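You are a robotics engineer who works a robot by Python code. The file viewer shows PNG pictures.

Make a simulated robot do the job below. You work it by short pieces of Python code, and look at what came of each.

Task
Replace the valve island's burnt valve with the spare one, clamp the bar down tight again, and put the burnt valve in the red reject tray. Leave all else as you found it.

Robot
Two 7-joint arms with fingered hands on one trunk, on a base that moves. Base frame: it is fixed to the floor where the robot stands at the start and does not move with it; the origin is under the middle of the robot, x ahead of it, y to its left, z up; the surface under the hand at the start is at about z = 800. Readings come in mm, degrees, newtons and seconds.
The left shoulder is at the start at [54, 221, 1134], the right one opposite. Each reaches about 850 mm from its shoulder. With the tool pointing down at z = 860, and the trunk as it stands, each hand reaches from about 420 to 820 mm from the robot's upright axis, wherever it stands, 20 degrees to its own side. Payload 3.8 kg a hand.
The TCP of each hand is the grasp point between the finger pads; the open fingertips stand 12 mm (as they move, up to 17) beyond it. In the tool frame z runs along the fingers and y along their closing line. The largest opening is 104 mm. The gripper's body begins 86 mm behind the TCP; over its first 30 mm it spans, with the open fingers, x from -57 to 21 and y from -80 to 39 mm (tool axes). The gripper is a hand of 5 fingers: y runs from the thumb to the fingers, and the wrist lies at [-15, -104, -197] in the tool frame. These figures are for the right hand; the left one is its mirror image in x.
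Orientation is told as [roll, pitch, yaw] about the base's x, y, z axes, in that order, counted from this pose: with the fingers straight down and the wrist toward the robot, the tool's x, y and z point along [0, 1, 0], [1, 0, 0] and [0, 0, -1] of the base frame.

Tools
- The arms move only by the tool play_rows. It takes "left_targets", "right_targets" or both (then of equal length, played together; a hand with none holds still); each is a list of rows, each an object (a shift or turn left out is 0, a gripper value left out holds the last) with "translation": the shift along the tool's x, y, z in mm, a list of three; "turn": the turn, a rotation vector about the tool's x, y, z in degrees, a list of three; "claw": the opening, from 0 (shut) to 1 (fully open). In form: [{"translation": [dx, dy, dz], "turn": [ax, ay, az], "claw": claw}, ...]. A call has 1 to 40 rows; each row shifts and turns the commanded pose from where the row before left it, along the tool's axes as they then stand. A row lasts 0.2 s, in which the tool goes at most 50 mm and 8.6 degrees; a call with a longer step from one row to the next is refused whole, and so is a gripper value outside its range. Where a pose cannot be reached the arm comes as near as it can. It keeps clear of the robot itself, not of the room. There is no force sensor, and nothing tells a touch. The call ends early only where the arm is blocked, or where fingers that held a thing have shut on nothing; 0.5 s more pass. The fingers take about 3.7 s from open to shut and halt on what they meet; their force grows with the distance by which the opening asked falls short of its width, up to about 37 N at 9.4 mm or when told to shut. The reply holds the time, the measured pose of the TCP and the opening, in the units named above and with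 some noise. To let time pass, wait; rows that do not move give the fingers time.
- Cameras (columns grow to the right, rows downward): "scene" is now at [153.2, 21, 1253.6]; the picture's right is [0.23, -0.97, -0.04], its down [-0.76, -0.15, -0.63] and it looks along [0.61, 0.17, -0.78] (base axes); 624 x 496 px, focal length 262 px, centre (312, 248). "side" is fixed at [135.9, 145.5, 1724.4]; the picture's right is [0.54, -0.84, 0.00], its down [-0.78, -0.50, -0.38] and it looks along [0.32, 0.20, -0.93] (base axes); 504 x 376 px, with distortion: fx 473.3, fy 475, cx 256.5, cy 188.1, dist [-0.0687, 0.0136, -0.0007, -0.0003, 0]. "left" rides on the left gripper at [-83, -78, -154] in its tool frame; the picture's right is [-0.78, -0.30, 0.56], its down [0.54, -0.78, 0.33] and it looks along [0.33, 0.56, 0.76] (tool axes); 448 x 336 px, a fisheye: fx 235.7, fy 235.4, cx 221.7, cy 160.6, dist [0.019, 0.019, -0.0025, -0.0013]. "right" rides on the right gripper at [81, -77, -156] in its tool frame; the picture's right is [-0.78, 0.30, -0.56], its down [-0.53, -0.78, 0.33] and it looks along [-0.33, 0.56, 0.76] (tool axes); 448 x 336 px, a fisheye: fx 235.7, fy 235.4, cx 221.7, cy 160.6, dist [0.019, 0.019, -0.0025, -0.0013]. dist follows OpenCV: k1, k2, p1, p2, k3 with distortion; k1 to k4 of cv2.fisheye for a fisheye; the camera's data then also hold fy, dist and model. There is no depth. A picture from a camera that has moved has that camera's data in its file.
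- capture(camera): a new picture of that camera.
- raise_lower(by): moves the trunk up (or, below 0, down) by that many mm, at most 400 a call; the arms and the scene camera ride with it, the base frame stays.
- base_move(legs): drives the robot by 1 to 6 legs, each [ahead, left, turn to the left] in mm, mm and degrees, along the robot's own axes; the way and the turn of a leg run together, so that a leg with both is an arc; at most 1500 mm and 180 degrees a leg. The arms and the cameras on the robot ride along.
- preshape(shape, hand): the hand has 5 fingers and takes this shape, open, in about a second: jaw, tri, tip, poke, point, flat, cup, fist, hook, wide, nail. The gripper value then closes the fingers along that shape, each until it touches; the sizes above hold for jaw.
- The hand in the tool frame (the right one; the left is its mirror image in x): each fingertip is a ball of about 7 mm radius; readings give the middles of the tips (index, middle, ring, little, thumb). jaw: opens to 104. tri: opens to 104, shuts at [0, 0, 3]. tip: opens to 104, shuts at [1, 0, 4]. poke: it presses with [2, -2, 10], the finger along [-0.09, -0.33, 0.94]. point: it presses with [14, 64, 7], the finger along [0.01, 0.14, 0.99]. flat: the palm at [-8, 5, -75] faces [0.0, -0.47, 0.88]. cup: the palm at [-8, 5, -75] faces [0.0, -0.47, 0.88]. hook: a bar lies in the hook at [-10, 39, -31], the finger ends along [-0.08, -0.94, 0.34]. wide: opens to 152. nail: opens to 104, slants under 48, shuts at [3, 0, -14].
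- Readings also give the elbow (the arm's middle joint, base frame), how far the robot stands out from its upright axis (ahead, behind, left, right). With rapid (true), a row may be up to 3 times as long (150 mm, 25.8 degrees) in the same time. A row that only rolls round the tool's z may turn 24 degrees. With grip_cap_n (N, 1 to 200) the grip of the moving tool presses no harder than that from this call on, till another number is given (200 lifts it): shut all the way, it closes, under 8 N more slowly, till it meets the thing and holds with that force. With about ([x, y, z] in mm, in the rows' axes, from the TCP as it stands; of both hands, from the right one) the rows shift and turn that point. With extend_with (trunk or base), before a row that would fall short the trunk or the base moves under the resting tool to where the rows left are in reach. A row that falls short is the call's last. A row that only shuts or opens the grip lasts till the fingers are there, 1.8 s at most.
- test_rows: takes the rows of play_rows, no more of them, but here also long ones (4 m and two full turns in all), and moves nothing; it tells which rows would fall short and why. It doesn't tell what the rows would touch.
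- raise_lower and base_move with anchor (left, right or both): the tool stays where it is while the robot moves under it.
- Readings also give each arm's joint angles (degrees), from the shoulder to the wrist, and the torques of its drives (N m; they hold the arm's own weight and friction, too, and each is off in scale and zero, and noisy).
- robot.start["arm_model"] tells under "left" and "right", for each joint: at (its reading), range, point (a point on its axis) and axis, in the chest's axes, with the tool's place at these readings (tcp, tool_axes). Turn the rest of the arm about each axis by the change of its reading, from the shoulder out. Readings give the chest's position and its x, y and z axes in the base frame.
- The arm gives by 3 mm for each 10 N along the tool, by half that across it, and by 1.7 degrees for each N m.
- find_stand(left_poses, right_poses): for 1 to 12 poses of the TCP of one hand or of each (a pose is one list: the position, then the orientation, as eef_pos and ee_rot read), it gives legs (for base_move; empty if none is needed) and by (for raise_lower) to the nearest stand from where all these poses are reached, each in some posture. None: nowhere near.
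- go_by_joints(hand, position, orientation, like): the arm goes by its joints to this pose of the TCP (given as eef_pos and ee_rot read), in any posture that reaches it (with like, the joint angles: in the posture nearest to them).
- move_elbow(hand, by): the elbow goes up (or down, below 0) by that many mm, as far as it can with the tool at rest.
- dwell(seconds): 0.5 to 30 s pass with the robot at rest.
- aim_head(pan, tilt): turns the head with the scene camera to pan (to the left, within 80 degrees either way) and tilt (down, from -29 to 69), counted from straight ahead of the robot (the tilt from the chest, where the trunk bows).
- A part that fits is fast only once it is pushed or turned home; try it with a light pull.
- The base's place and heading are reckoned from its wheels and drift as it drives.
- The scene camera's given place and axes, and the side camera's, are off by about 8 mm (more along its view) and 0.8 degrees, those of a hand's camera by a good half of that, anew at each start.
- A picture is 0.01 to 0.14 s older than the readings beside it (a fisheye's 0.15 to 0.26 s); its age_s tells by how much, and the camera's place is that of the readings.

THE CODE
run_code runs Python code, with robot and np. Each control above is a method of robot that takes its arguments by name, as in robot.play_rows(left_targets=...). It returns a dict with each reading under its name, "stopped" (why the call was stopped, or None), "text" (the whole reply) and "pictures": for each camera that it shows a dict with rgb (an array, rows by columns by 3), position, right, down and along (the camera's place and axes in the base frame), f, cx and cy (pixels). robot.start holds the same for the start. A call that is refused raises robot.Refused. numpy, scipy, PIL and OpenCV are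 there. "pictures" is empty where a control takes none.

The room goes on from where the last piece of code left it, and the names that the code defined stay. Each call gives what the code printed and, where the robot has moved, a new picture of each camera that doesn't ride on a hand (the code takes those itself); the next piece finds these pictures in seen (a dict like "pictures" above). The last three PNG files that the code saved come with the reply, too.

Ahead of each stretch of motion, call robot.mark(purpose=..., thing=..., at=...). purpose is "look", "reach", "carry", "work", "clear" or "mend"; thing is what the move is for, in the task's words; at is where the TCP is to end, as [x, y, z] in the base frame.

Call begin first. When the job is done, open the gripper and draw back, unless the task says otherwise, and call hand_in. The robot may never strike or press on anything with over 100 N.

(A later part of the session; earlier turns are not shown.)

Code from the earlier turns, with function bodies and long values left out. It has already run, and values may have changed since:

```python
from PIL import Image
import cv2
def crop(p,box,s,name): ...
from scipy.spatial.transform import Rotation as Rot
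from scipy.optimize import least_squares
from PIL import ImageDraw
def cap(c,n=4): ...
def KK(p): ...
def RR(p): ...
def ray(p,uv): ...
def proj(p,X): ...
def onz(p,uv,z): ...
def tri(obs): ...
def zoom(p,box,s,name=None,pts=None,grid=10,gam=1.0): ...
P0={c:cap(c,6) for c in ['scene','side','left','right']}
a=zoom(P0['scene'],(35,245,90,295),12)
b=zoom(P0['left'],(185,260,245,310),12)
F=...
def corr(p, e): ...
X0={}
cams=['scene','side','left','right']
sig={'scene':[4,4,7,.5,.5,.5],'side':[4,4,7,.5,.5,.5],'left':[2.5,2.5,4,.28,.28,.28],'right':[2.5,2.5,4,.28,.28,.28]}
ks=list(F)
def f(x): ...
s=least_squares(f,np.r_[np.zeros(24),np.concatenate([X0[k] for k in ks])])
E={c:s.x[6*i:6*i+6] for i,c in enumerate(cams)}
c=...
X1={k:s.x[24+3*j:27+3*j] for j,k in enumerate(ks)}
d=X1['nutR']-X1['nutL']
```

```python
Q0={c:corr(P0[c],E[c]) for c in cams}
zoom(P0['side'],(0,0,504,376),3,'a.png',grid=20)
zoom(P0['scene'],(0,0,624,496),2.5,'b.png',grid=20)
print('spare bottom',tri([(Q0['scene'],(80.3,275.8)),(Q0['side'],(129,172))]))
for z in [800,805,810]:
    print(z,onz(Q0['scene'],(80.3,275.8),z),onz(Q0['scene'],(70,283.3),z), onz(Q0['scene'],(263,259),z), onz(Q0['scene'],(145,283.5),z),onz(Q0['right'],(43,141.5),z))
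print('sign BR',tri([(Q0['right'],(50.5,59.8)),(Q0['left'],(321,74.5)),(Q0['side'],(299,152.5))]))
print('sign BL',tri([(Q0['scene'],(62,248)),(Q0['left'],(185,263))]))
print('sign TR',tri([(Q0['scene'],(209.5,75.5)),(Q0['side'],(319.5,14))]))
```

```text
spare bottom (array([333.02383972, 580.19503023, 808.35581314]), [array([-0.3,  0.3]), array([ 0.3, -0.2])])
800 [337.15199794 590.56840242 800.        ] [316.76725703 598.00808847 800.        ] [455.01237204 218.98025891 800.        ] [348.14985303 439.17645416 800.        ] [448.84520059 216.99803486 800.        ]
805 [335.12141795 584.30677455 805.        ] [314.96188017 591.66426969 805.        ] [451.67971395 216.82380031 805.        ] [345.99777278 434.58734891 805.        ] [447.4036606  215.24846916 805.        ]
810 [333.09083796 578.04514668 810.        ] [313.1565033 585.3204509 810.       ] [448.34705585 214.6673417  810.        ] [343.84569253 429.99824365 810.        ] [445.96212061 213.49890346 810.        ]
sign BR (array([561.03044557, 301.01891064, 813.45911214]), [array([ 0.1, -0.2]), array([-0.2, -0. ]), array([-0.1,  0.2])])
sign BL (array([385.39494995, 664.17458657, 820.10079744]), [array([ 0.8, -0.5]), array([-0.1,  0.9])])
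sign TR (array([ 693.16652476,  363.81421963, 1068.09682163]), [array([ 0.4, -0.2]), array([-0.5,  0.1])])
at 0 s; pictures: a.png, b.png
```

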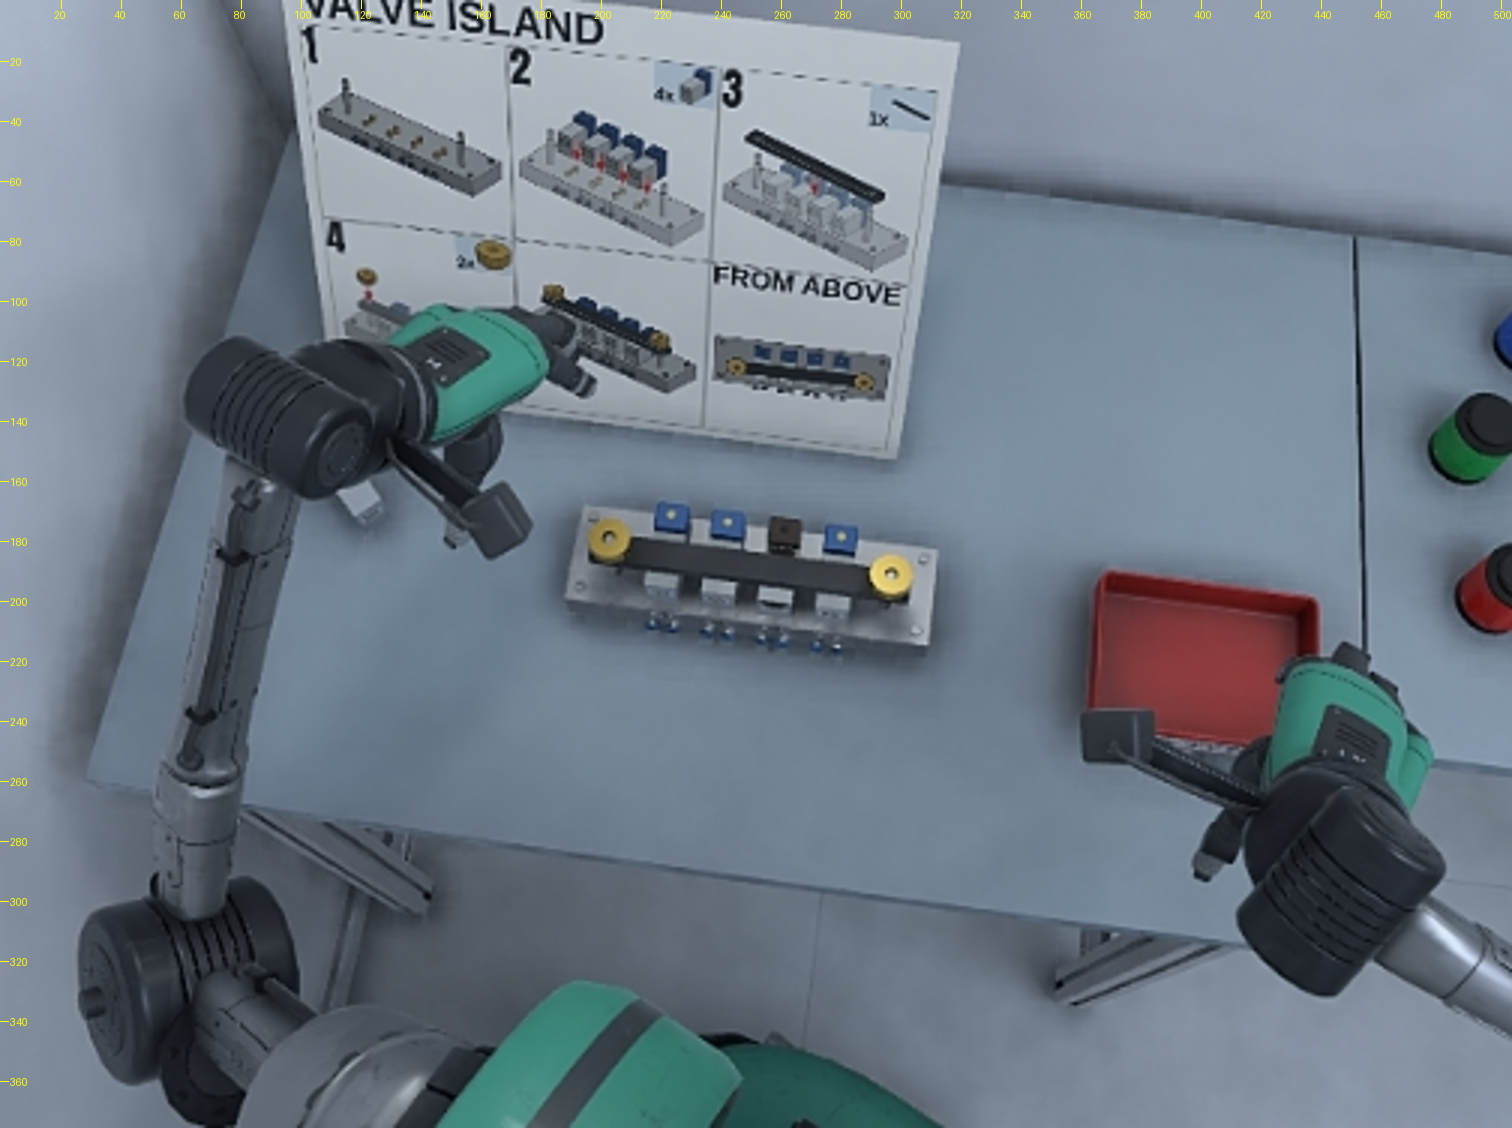

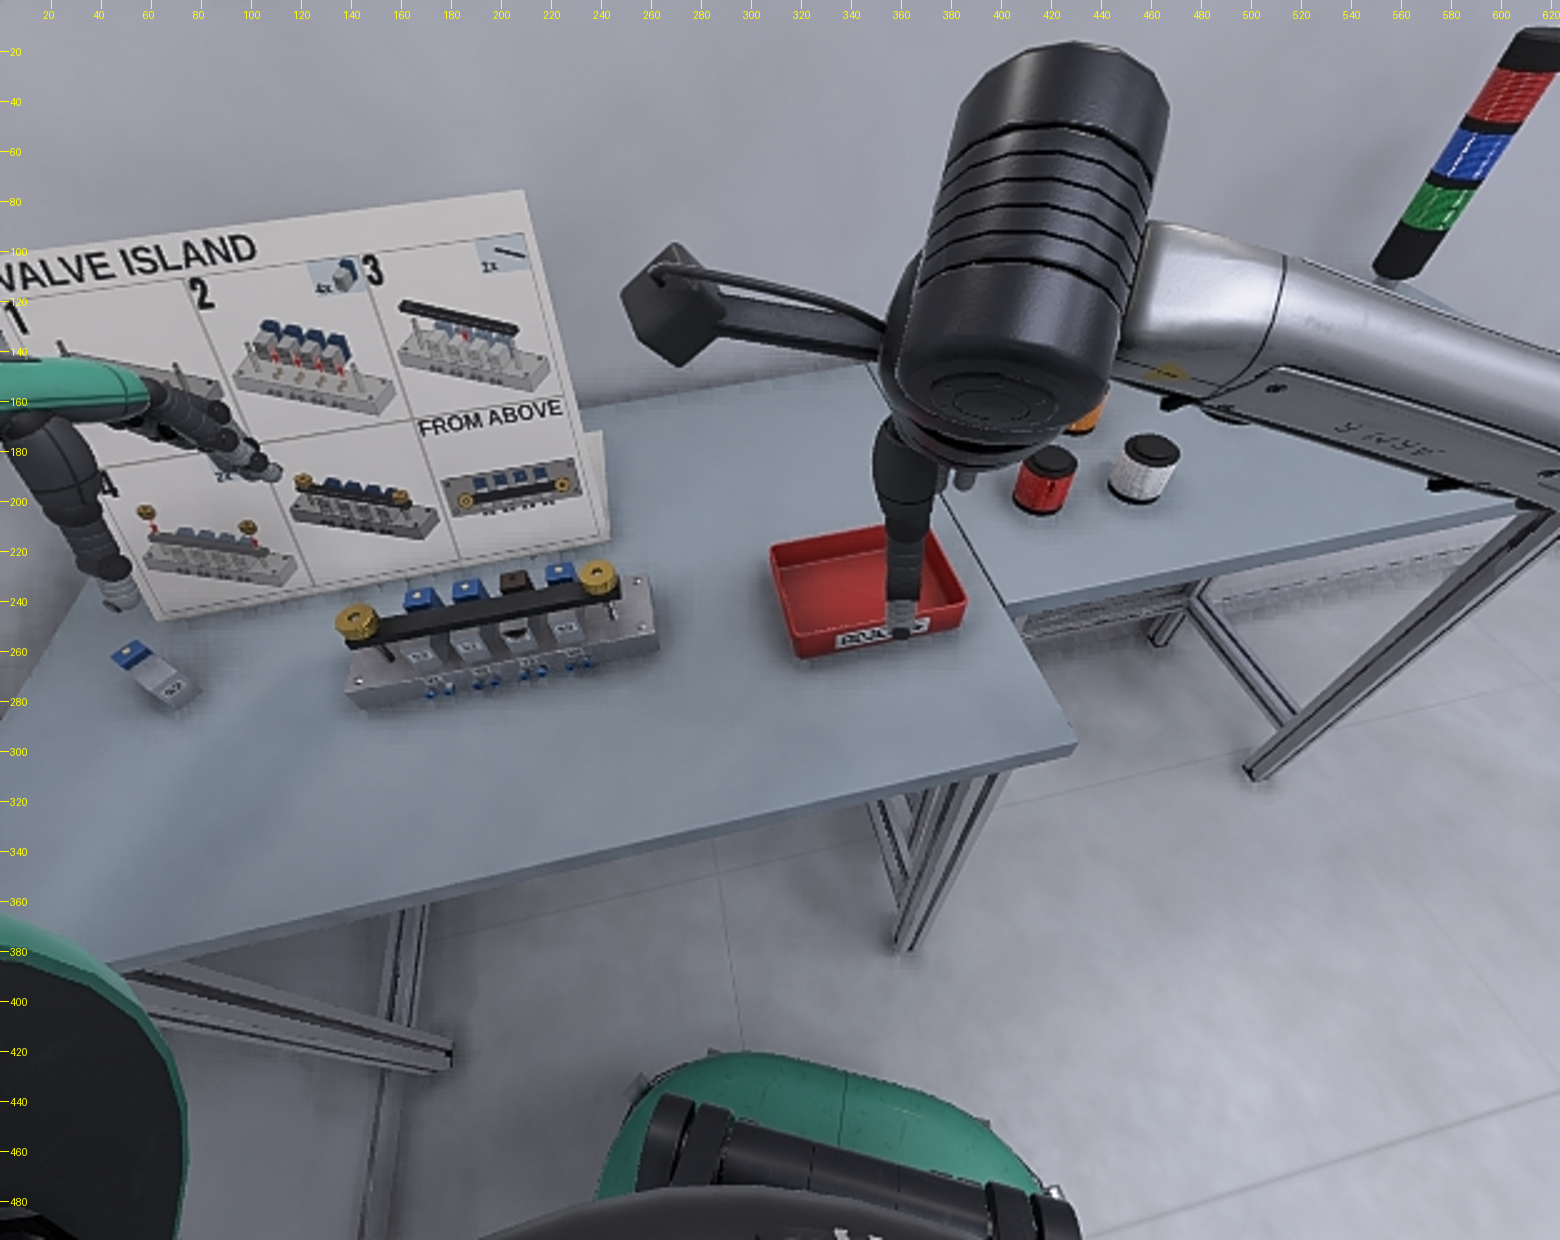

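```python
R0=np.array([[0,1,0],[1,0,0],[0,0,-1.]]).T
def Rof(rpy): return Rot.from_euler('xyz',rpy,degrees=True).as_matrix()@R0
def rpyof(R): return Rot.from_matrix(R@R0.T).as_euler('xyz',degrees=True)
def Y(yaw): return Rof([0,0,yaw])
def row(p0,Ra,p1,Rb):
    return {'translation':list(map(float,Ra.T@(np.array(p1)-p0))),'turn':list(map(float,Rot.from_matrix(Ra.T@Rb).as_rotvec(degrees=True)))}
S=robot.start
def pose(r,h): return np.array(r[h+'_eef_pos'],float),Rof(r[h+'_ee_rot'])
for nm,uv in dict(FL=(28,259),edge=(410,314),BR=(451,78)).items(): print(nm,onz(Q0['side'],uv,806).round())
print('FR',onz(Q0['scene'],(430,296),806).round())
for uv in [(366,190),(439,199)]: print('tray',onz(Q0['side'],uv,840).round())
for uv in [(308,218),(319,253),(386,239)]: print('tray',onz(Q0['scene'],uv,840).round())
print(tri([(Q0['side'],(366,190)),(Q0['scene'],(308,218)),(Q0['right'],(128,108))]))
print('foot',tri([(Q0['side'],(142,298)),(Q0['scene'],(180,421))]),tri([(Q0['side'],(354,329)),(Q0['scene'],(360,377))]))
p,R=pose(S,'left')
t=robot.test_rows(left_targets=[row(p,R,[380,414,888],Y(0))]+[{'turn':[0,0,10]}]*24)
print(t)
```

```text
FL [ 75. 636. 806.]
edge [388. -49. 806.]
BR [923. 101. 806.]
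FR [ 430. -123.  806.]
tray [550. 141. 840.]
tray [613.   7. 840.]
tray [556. 140. 840.]
tray [464.  96. 840.]
tray [526. -31. 840.]
(array([547.89087488, 138.84679855, 846.7520203 ]), [array([1.2, 0.3]), array([-0.3,  0.5]), array([-0.7, -0.9])])
foot (array([140.70778301, 621.85126269,   4.23217236]), [array([ 0., -0.]), array([-0.,  0.])]) (array([448.24082264, -67.66268001,  45.27410801]), [array([ 0.3, -0. ]), array([-0.2,  0.1])])
{'stopped': None, 'text': 'left hand would fall short: row 22, 23, 24, 25 (row 22: joint 6, 7 at its end (1 is at the shoulder); short by 3.0 mm and 7.0 degrees; another posture of the arm reaches the last pose; with extend_with the robot looks for a place from which the rows are in reach)\nleft fingertips at the last pose, as now bent (base frame): [[356.0, 468.0, 885.0], [341.0, 461.0, 884.0], [326.0, 453.0, 888.0], [314.0, 443.0, 907.0], [409.0, 364.0, 886.0]]', 'left hand would fall short': 'row 22, 23, 24, 25 (row 22: joint 6, 7 at its end (1 is at the shoulder); short by 3.0 mm and 7.0 degrees; another posture of the arm reaches the last pose; with extend_with the robot looks for a place from which the rows are in reach)', 'left fingertips at the last pose, as now bent (base frame)': [[356.0, 468.0, 885.0], [341.0, 461.0, 884.0], [326.0, 453.0, 888.0], [314.0, 443.0, 907.0], [409.0, 364.0, 886.0]], 'pictures': {}}
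at 0 s; pictures: scene, side
```

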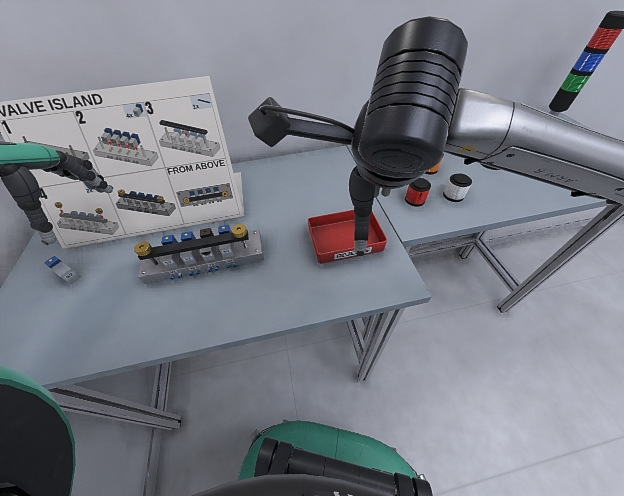

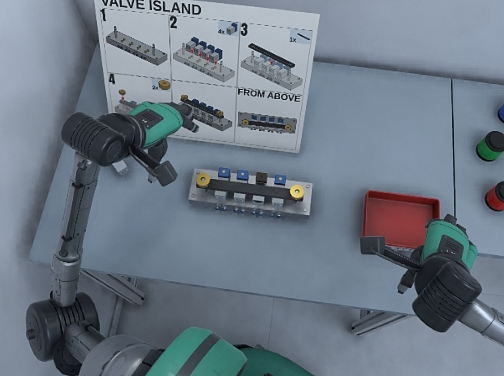

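```python
def T(h,rows):
    t=robot.test_rows(**{h+'_targets':rows}); return t['text'].split('\n')[0]
for h in ['left','right']:
    p,R=pose(S,h)
    for nm,X in dict(L=[380,414,885],R=[454.5,251,885],spare=[332,607,830],v3=[440,323,855],tray=[540,52,835]).items():
        for sg in [1,-1]:
            print(h,nm,'cw' if sg>0 else 'ccw',T(h,[row(p,R,X,Y(0))]+[{'turn':[0,0,10*sg]}]*22)[:230])
```

```text
left L cw left hand would fall short: row 22, 23 (row 22: joint 6, 7 at its end (1 is at the shoulder); short by 3.0 mm and 7.0 degrees; another posture of the arm reaches the last pose; with extend_with the robot looks for a place from whi
left L ccw left hand would fall short: row 18, 19, 20, 21, 22, 23 (row 18: joint 2, 7 at its end (1 is at the shoulder); short by 2.0 mm and 5.0 degrees; another posture of the arm reaches the last pose; with extend_with the robot looks for 
left R cw every row is in reach
left R ccw left hand would fall short: row 15, 16, 17, 18, 19, 20, 21, 22, 23 (row 15: joint 3, 7 at its end (1 is at the shoulder); short by 2.0 mm and 11.0 degrees; another posture of the arm reaches the last pose; with extend_with the rob
left spare cw left hand would fall short: row 17, 18, 19, 20, 21, 22, 23 (row 17: joint 6, 7 at its end (1 is at the shoulder); short by 3.0 mm and 7.0 degrees; another posture of the arm reaches the last pose; with extend_with the robot looks 
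left spare ccw every row is in reach
left v3 cw left hand would fall short: row 23 (row 23: joint 6, 7 at its end (1 is at the shoulder); short by 1.0 mm and 7.0 degrees; another posture of the arm reaches the last pose; with extend_with the robot looks for a place from which t
left v3 ccw left hand would fall short: row 15, 16, 17, 18, 19, 20, 21, 22, 23 (row 15: joint 2, 7 at its end (1 is at the shoulder); short by 1.0 mm and 5.0 degrees; another posture of the arm reaches the last pose; with extend_with the robo
left tray cw left hand would fall short: row 20, 21, 22, 23 (row 20: joint 6 at its end (1 is at the shoulder); short by 3.0 mm and 9.0 degrees; another posture of the arm reaches the last pose; with extend_with the robot looks for a place fro
left tray ccw left hand would fall short: row 2, 3, 4, 5, 6, 7, 8, 9, 10, 11, 12, 13, 14, 15, 16, 17, 18, 19 (row 2: the arm would meet the other arm; short by 3.0 mm and 10.0 degrees; another posture of the arm reaches the last pose; with exte
right L cw right hand would fall short: row 1, 2, 3, 4, 5, 6, 7, 8, 9, 10, 11, 12, 13, 14, 15, 16, 17, 18, 19, 20, 21, 22, 23 (row 1: joint 2 at its end (1 is at the shoulder); short by 154.0 mm and 0.0 degrees; no clear posture reaches the 
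right L ccw right hand would fall short: row 1, 2, 3, 4, 5, 6, 7, 8, 9, 10, 11, 12, 13, 14, 15, 16, 17, 18, 19, 20, 21, 22, 23 (row 1: joint 2 at its end (1 is at the shoulder); short by 154.0 mm and 0.0 degrees; no clear posture reaches the 
right R cw right hand would fall short: row 3, 4, 5, 6, 7, 8, 9, 10, 11, 12, 13, 14, 15, 16, 17, 18, 19, 20, 21, 22, 23 (row 3: joint 2 at its end (1 is at the shoulder); short by 2.0 mm and 12.0 degrees; the last pose is in reach with the t
right R ccw right hand would fall short: row 9, 10, 11, 12, 13, 14, 15, 16, 17, 18, 19, 20, 21, 22, 23 (row 9: joint 7 at its end (1 is at the shoulder); short by 0.0 mm and 7.0 degrees; no clear posture reaches the last pose from here; it do
right spare cw right hand would fall short: row 1, 2, 3, 4, 5, 6, 7, 8, 9, 10, 11, 12, 13, 14, 15, 16, 17, 18, 19, 20, 21, 22, 23 (row 1: joint 2 at its end (1 is at the shoulder); short by 358.0 mm and 0.0 degrees; no clear posture reaches the 
right spare ccw right hand would fall short: row 1, 2, 3, 4, 5, 6, 7, 8, 9, 10, 11, 12, 13, 14, 15, 16, 17, 18, 19, 20, 21, 22, 23 (row 1: joint 2 at its end (1 is at the shoulder); short by 358.0 mm and 0.0 degrees; no clear posture reaches the 
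right v3 cw right hand would fall short: row 1, 2, 3, 4, 5, 6, 7, 8, 9, 10, 11, 12, 13, 14, 15, 16, 17, 18, 19, 20, 21, 22, 23 (row 1: joint 2 at its end (1 is at the shoulder); short by 63.0 mm and 0.0 degrees; no clear posture reaches the l
right v3 ccw right hand would fall short: row 1, 2, 3, 4, 5, 9, 10, 11, 12, 13, 14, 15, 16, 17, 18, 19, 20, 21, 22, 23 (row 1: joint 2 at its end (1 is at the shoulder); short by 63.0 mm and 0.0 degrees; no clear posture reaches the last pose 
right tray cw right hand would fall short: row 11, 12, 13, 14, 15, 16, 17, 18, 19, 20, 21, 22, 23 (row 11: joint 2 at its end (1 is at the shoulder); short by 2.0 mm and 5.0 degrees; another posture of the arm reaches the last pose; with extend
right tray ccw right hand would fall short: row 8, 9, 10, 11, 12, 13, 14, 15, 16, 17, 18, 19, 20, 21, 22, 23 (row 8: joint 7 at its end (1 is at the shoulder); short by 0.0 mm and 11.0 degrees; no clear posture reaches the last pose from here; i
at 0 s; pictures: scene, side
```

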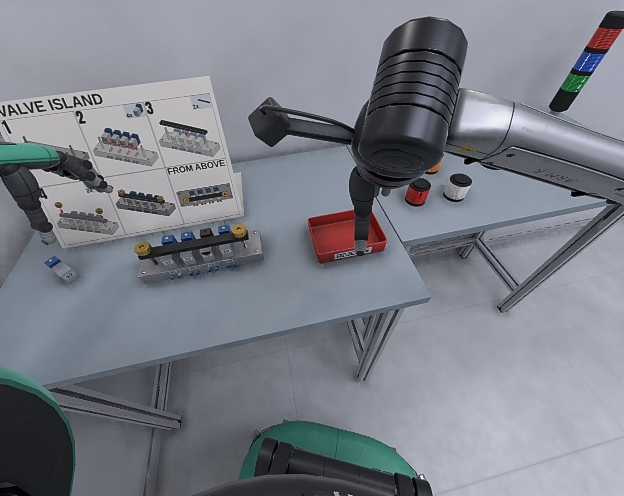

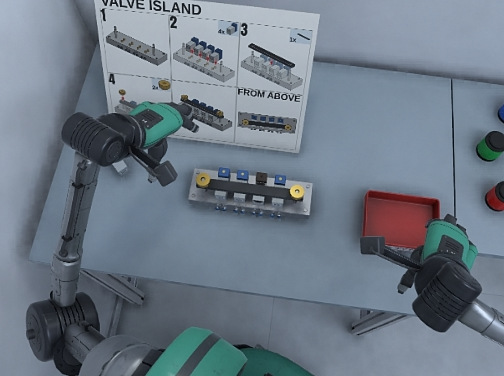

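```python
def rd(n=8,h='left'):
    rs=[robot.capture(camera='side') for i in range(n)]
    o={'pos':np.mean([r[h+'_eef_pos'] for r in rs],0),'sd':np.std([r[h+'_eef_pos'] for r in rs],0),
       'R':Rot.from_matrix([Rof(r[h+'_ee_rot']) for r in rs]).mean().as_matrix(),
       'tips':np.mean([r[h+'_fingertips'] for r in rs],0),'tsd':np.std([r[h+'_fingertips'] for r in rs],0).mean(),
       'w':np.mean([r[h+'_grip_width'] for r in rs]),'q':np.mean([r[h+'_joint angles'] for r in rs],0),'tau':np.mean([r[h+'_joint torques'] for r in rs],0),
       'tausd':np.std([r[h+'_joint torques'] for r in rs],0),'elbow':rs[-1][h+'_elbow'],'t':rs[-1]['t'],
       'cp':np.mean([r['chest position'] for r in rs],0),'ca':np.mean([r['chest axes'] for r in rs],0),'base':rs[-1]['robot x, y, heading']}
    o['rpy']=rpyof(o['R']); return o
np.set_printoptions(suppress=True,precision=2,linewidth=160)
r=robot.capture(camera='side'); print(r['text'])
robot.mark(purpose='reach',thing='left clamp nut',at=[380,414,892])
r=robot.preshape(shape='tri',hand='left'); print(r['text'])
try:
    print(rd()); print(rd(h='right'))
except Exception as e: print('ERR',e)
```

```text
taken
t: 0.9
left_eef_pos: [370.2, 466.0, 981.7]
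left_ee_rot: [-0.2, 0.0, 0.0]
left_grip_width: 102.0
left_shape: tri
left_fingertips: [[-8.9, 58.4, 2.6], [9.1, 58.9, 4.0], [25.3, -7.3, -51.6], [37.4, -7.8, -54.9], [0.1, -59.3, 2.0]]
left_joint angles: [-3.7, 46.3, 51.4, 125.3, 64.3, -99.8, -1.3]
left_joint torques: [3.74, 10.56, 4.99, 2.09, 0.08, 0.87, -0.22]
left_elbow: [31.0, 448.0, 947.4]
right_eef_pos: [430.2, 19.9, 985.2]
right_ee_rot: [-0.1, 0.0, 0.0]
right_grip_width: 103.8
right_shape: jaw
right_fingertips: [[6.6, 58.1, 3.0], [-10.8, 58.9, 4.1], [-28.3, 58.3, -0.5], [-43.8, 57.1, -19.2], [-0.1, -58.9, 1.9]]
right_joint angles: [87.9, 23.4, -72.2, 121.5, -130.5, 106.9, -95.3]
right_joint torques: [13.8, -0.43, 7.69, -0.14, -0.6, -0.1, -0.1]
right_elbow: [329.8, -311.8, 1089.4]
trunk travel left (down, up): [-213.0, 243.0]
robot x, y, heading: [-0.7, -0.6, -0.1]
stands out: [506.0, 320.0, 530.0, 374.0]
chest position: [14.2, -0.8, 1138.5]
chest axes: [[0.9879, 0.0, -0.1552], [0.0, 1.0, -0.0001], [0.1552, 0.0001, 0.9879]]
head pan, tilt: [13.2, 42.4]
ERR 'left_eef_pos'
at 1 s; pictures: scene, side
```

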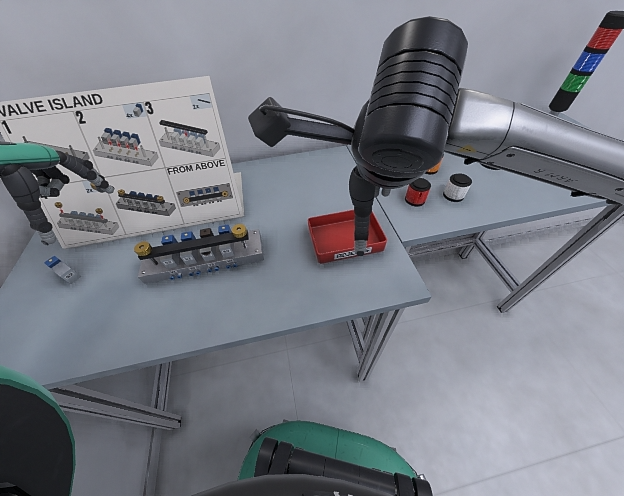

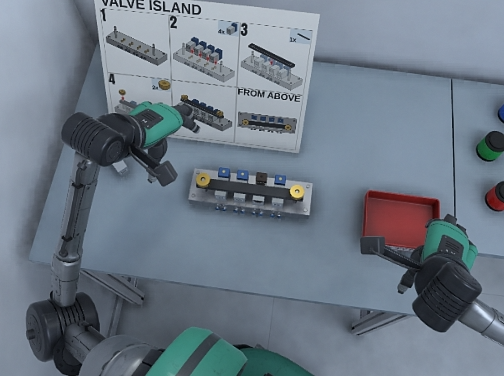

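```python
from scipy.spatial.transform import Slerp
CMD={'left':[np.array([370.3,466.0,981.7]),Rof([-0.2,0,0])],'right':[np.array([430.2,20,985.2]),Rof([-0.1,0,0])]}
LOG=[]
def seg(p0,Ra,p1,Rb,step=35,ang=8.4,n=None):
    p0=np.array(p0,float);p1=np.array(p1,float)
    rv=Rot.from_matrix(Ra.T@Rb).as_rotvec(degrees=True)
    if n is None: n=max(1,int(np.ceil(np.linalg.norm(p1-p0)/step-1e-6)),int(np.ceil(np.linalg.norm(rv)/ang-1e-6)))
    return [(p0+(p1-p0)*i/n, Ra@Rot.from_rotvec(rv*i/n,degrees=True).as_matrix()) for i in range(1,n+1)]
def torows(h,poses,claw=None):
    p,R=CMD[h]; rows=[]
    for i,(q,Rq) in enumerate(poses):
        r=row(p,R,q,Rq); r['turn']=[round(x,5) for x in r['turn']]; r['translation']=[round(x,4) for x in r['translation']]
        c=claw[i] if isinstance(claw,(list,np.ndarray)) else claw
        if c is not None: r['claw']=float(c)
        rows.append(r); p,R=q,Rq
    return rows
def show(r,h='left'):
    print('t',r['t'],'stop',r['stopped'],'pos',r[h+'_eef_pos'],'rot',r[h+'_ee_rot'],'| cmd',CMD[h][0].round(1),rpyof(CMD[h][1]).round(1),'w',r[h+'_grip_width'])
    tp=r[h+'_fingertips']; print('   tips',tp[0],tp[1],tp[4],'q',r[h+'_joint angles'],'tau',r[h+'_joint torques'],'elbow',r[h+'_elbow'],'chest',r['chest position'])
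    ex=[l for l in r['text'].split('\n') if not l.startswith(('t:','left_','right_','trunk travel','robot x','stands out','chest','head pan'))]
    if ex: print('   ',ex)
def play(poses,claw=None,h='left',quiet=False,**kw):
    global LAST
    r=robot.play_rows(**{h+'_targets':torows(h,poses,claw)},**kw)
    CMD[h]=[np.array(poses[-1][0]),poses[-1][1]]; LAST=r; LOG.append((CMD[h][0].copy(),CMD[h][1].copy(),{k:v for k,v in r.items() if k!='pictures'}))
    if not quiet or r['stopped']: show(r,h)
    return r
def to(p,R=None,h='left',**kw): return seg(*CMD[h],p,CMD[h][1] if R is None else R,**kw)
pl=to([380,414.5,925],Y(-100))
pr=to([410,-170,985],Y(10),h='right',n=len(pl))
print(robot.test_rows(left_targets=torows('left',pl,0.45),right_targets=torows('right',pr))['text'])
```

```text
every row is in reach
left fingertips at the last pose, as now bent (base frame): [[361.0, 360.0, 923.0], [378.0, 356.0, 922.0], [406.0, 419.0, 978.0], [418.0, 417.0, 981.0], [390.0, 474.0, 924.0]]
right fingertips at the last pose, as now bent (base frame): [[466.0, -154.0, 982.0], [470.0, -171.0, 981.0], [473.0, -188.0, 985.0], [473.0, -203.0, 1004.0], [352.0, -180.0, 983.0]]
at 1 s; pictures: scene, side
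```

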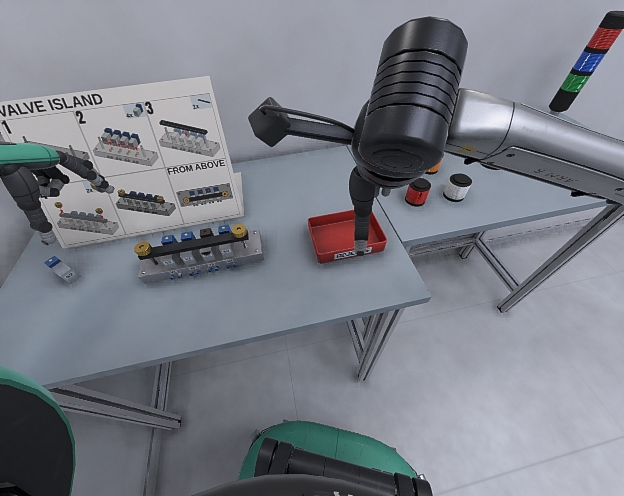

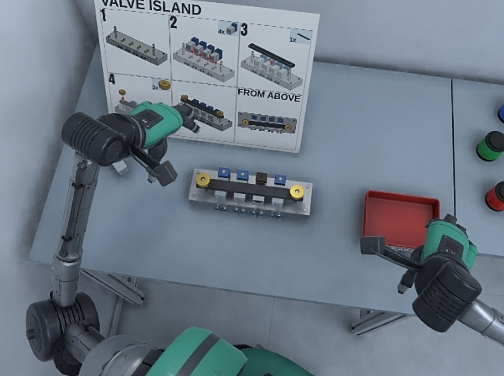

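```python
r=robot.play_rows(left_targets=torows('left',pl,0.45),right_targets=torows('right',pr)); LAST=r
CMD['left']=list(pl[-1]); CMD['right']=list(pr[-1]); show(r); show(r,'right')
V={}; V['0']=P0['left']
V['1']=cap('left',5)
q=corr(V['1'],E['left'])
zoom(V['1'],(0,0,448,336),3.5,'a.png',pts=proj(q,[X1[k] for k in ks]),grid=20)
for k in ks: print(k,proj(q,X1[k]))
```

```text
t 3.8 stop None pos [378.9, 414.5, 925.4] rot [0.0, -0.2, -100.3] | cmd [380.  414.5 925. ] [   0.    0. -100.] w 46.0
   tips [-9.1, 31.3, 3.7] [8.3, 30.9, 3.4] [-0.2, -31.3, 3.1] q [12.1, 77.2, 5.7, 94.8, 115.6, -101.9, -89.4] tau [6.09, 11.83, 7.78, 0.45, 0.85, -0.02, -0.22] elbow [86.1, 506.1, 1070.3] chest [14.1, -1.1, 1138.0]
    ["left joints allow a turn about the tool's z of: [30.0, -180.0]", "right joints allow a turn about the tool's z of: [310.0, -30.0]"]
t 3.8 stop None pos [409.6, -170.1, 984.9] rot [0.2, 0.0, 9.9] | cmd [ 410. -170.  985.] [ 0.  0. 10.] w 103.8
   tips [6.6, 58.1, 3.0] [-10.8, 58.9, 4.1] [-0.1, -58.9, 1.9] q [85.9, 73.2, -65.8, 142.1, -114.5, 80.3, -121.2] tau [9.37, 1.12, 6.96, -1.36, -0.55, -0.33, -0.06] elbow [163.9, -493.0, 1121.6] chest [14.1, -1.1, 1138.0]
    ["left joints allow a turn about the tool's z of: [30.0, -180.0]", "right joints allow a turn about the tool's z of: [310.0, -30.0]"]
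nutL [246.06 210.29]
nutR [151.49 150.81]
led1 [216.91 221.03]
led2 [195.41 205.43]
led3 [177.67 191.9 ]
led4 [162.88 180.71]
sBL [268.71 254.26]
sFL [292.01 215.15]
sBR [159.61 176.48]
sFR [173.37 149.39]
cBL [273.   267.27]
cFL [303.06 210.67]
cBR [155.17 178.6 ]
cFR [173.91 143.68]
spled [415.79 367.47]
spFR [394.54 321.8 ]
spFL [416.51 314.27]
at 4 s; pictures: scene, side, a.png
```

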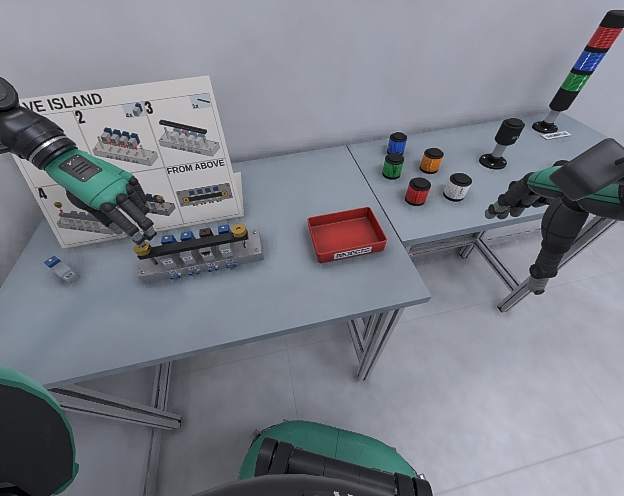

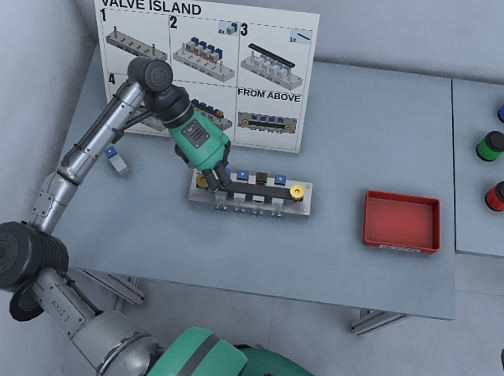

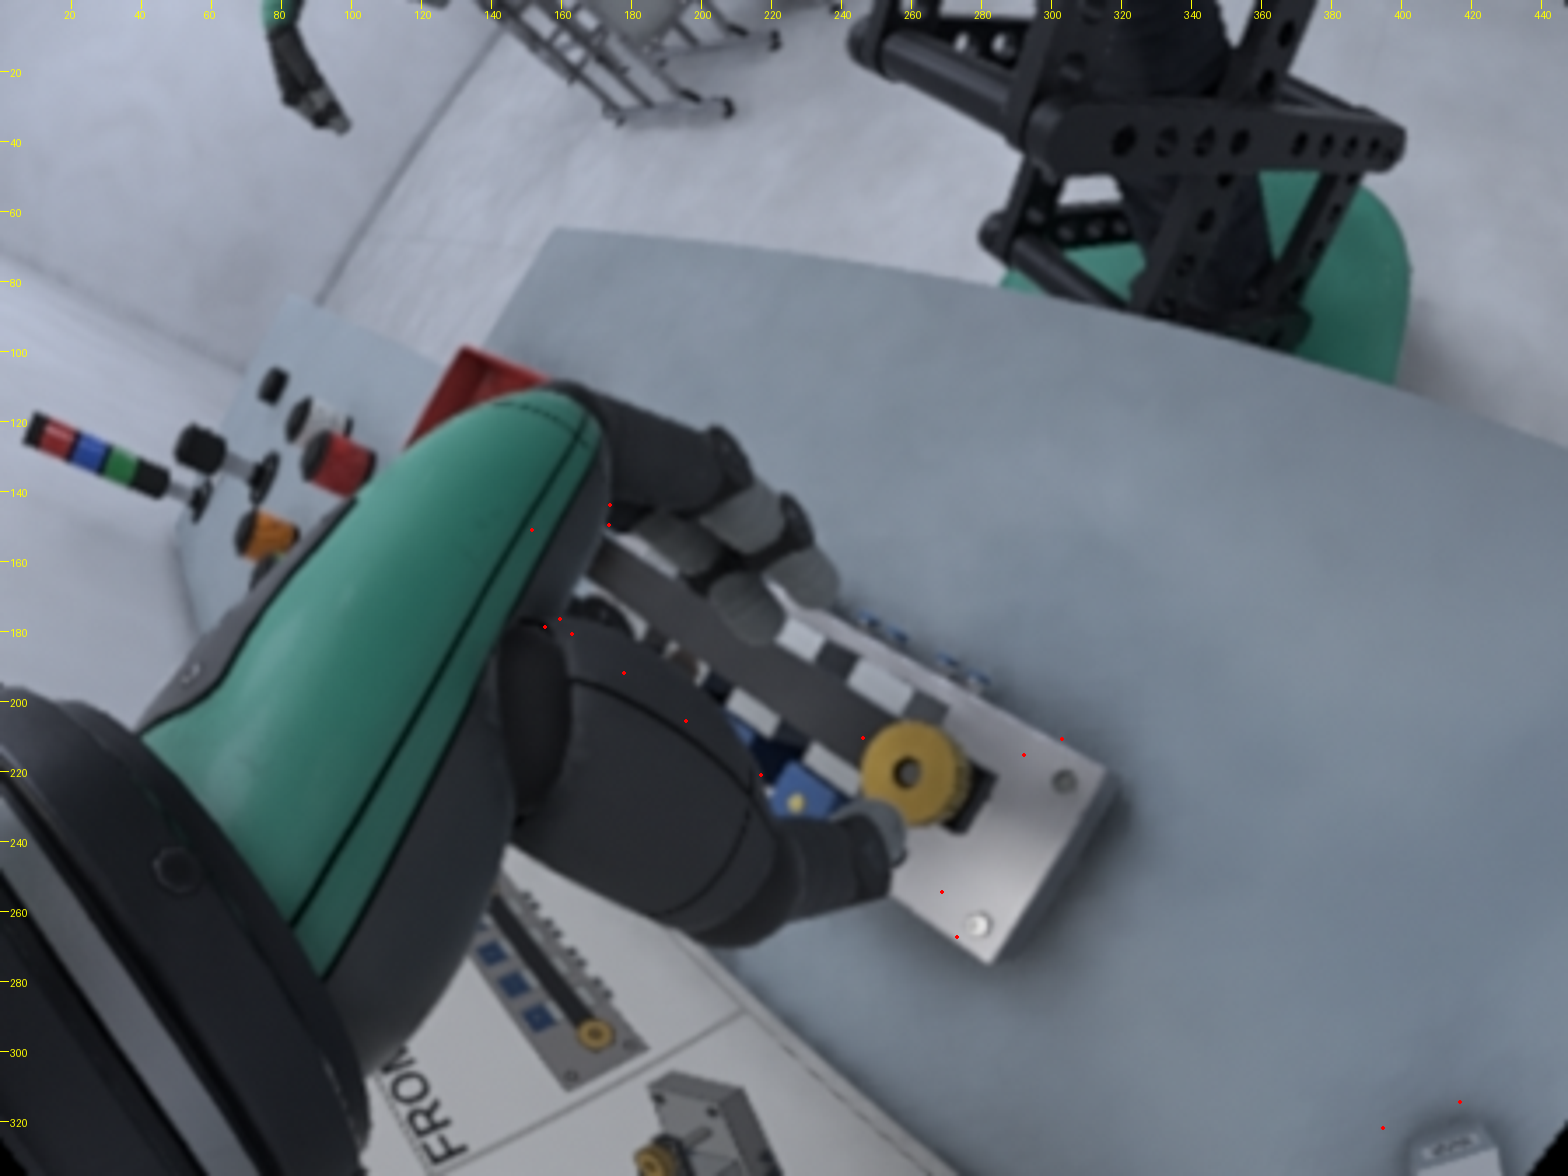

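```python
R1=dict(LAST)
p,R=pose(LAST,'left'); tips=np.array(LAST['left_fingertips'])@R.T+p
print(V['1']['position'],R.T@(V['1']['position']-p)); print((R.T@RR(V['1'])).T.round(4).tolist())
p0,Ra=pose(S,'left'); print(Ra.T@(V['0']['position']-p0)); print((Ra.T@RR(V['0'])).T.round(4).tolist())
zoom(V['1'],(190,140,330,285),9,'a.png',pts=proj(V['1'],tips),gam=0.7)
P1={c:cap(c,5) for c in ['scene','side']}
zoom(P1['scene'],(90,185,190,285),12,'b.png',pts=proj(P1['scene'],tips),gam=0.7)
zoom(P1['side'],(95,130,255,220),10,'c.png',pts=proj(P1['side'],tips),gam=0.7)
print({k:v for k,v in P1['scene'].items() if k!='rgb'})
```

```text
[ 312.6  507.4 1080.8] [ -81.84  -79.01 -155.68]
[[-0.7768, -0.297, 0.5555], [0.5351, -0.7762, 0.3334], [0.3321, 0.5562, 0.7618]]
[ -81.74  -77.5  -154.82]
[[-0.7743, -0.2968, 0.5589], [0.5361, -0.7769, 0.3302], [0.3363, 0.5553, 0.7607]]
{'position': array([ 153.1,   20.6, 1253. ]), 'right': array([ 0.23, -0.97, -0.04]), 'down': array([-0.76, -0.15, -0.63]), 'along': array([ 0.61,  0.17, -0.78]), 'f': 261.8, 'cx': 312.0, 'cy': 248.0, 'age_s': 0.119}
at 4 s; pictures: a.png, b.png, c.png
```

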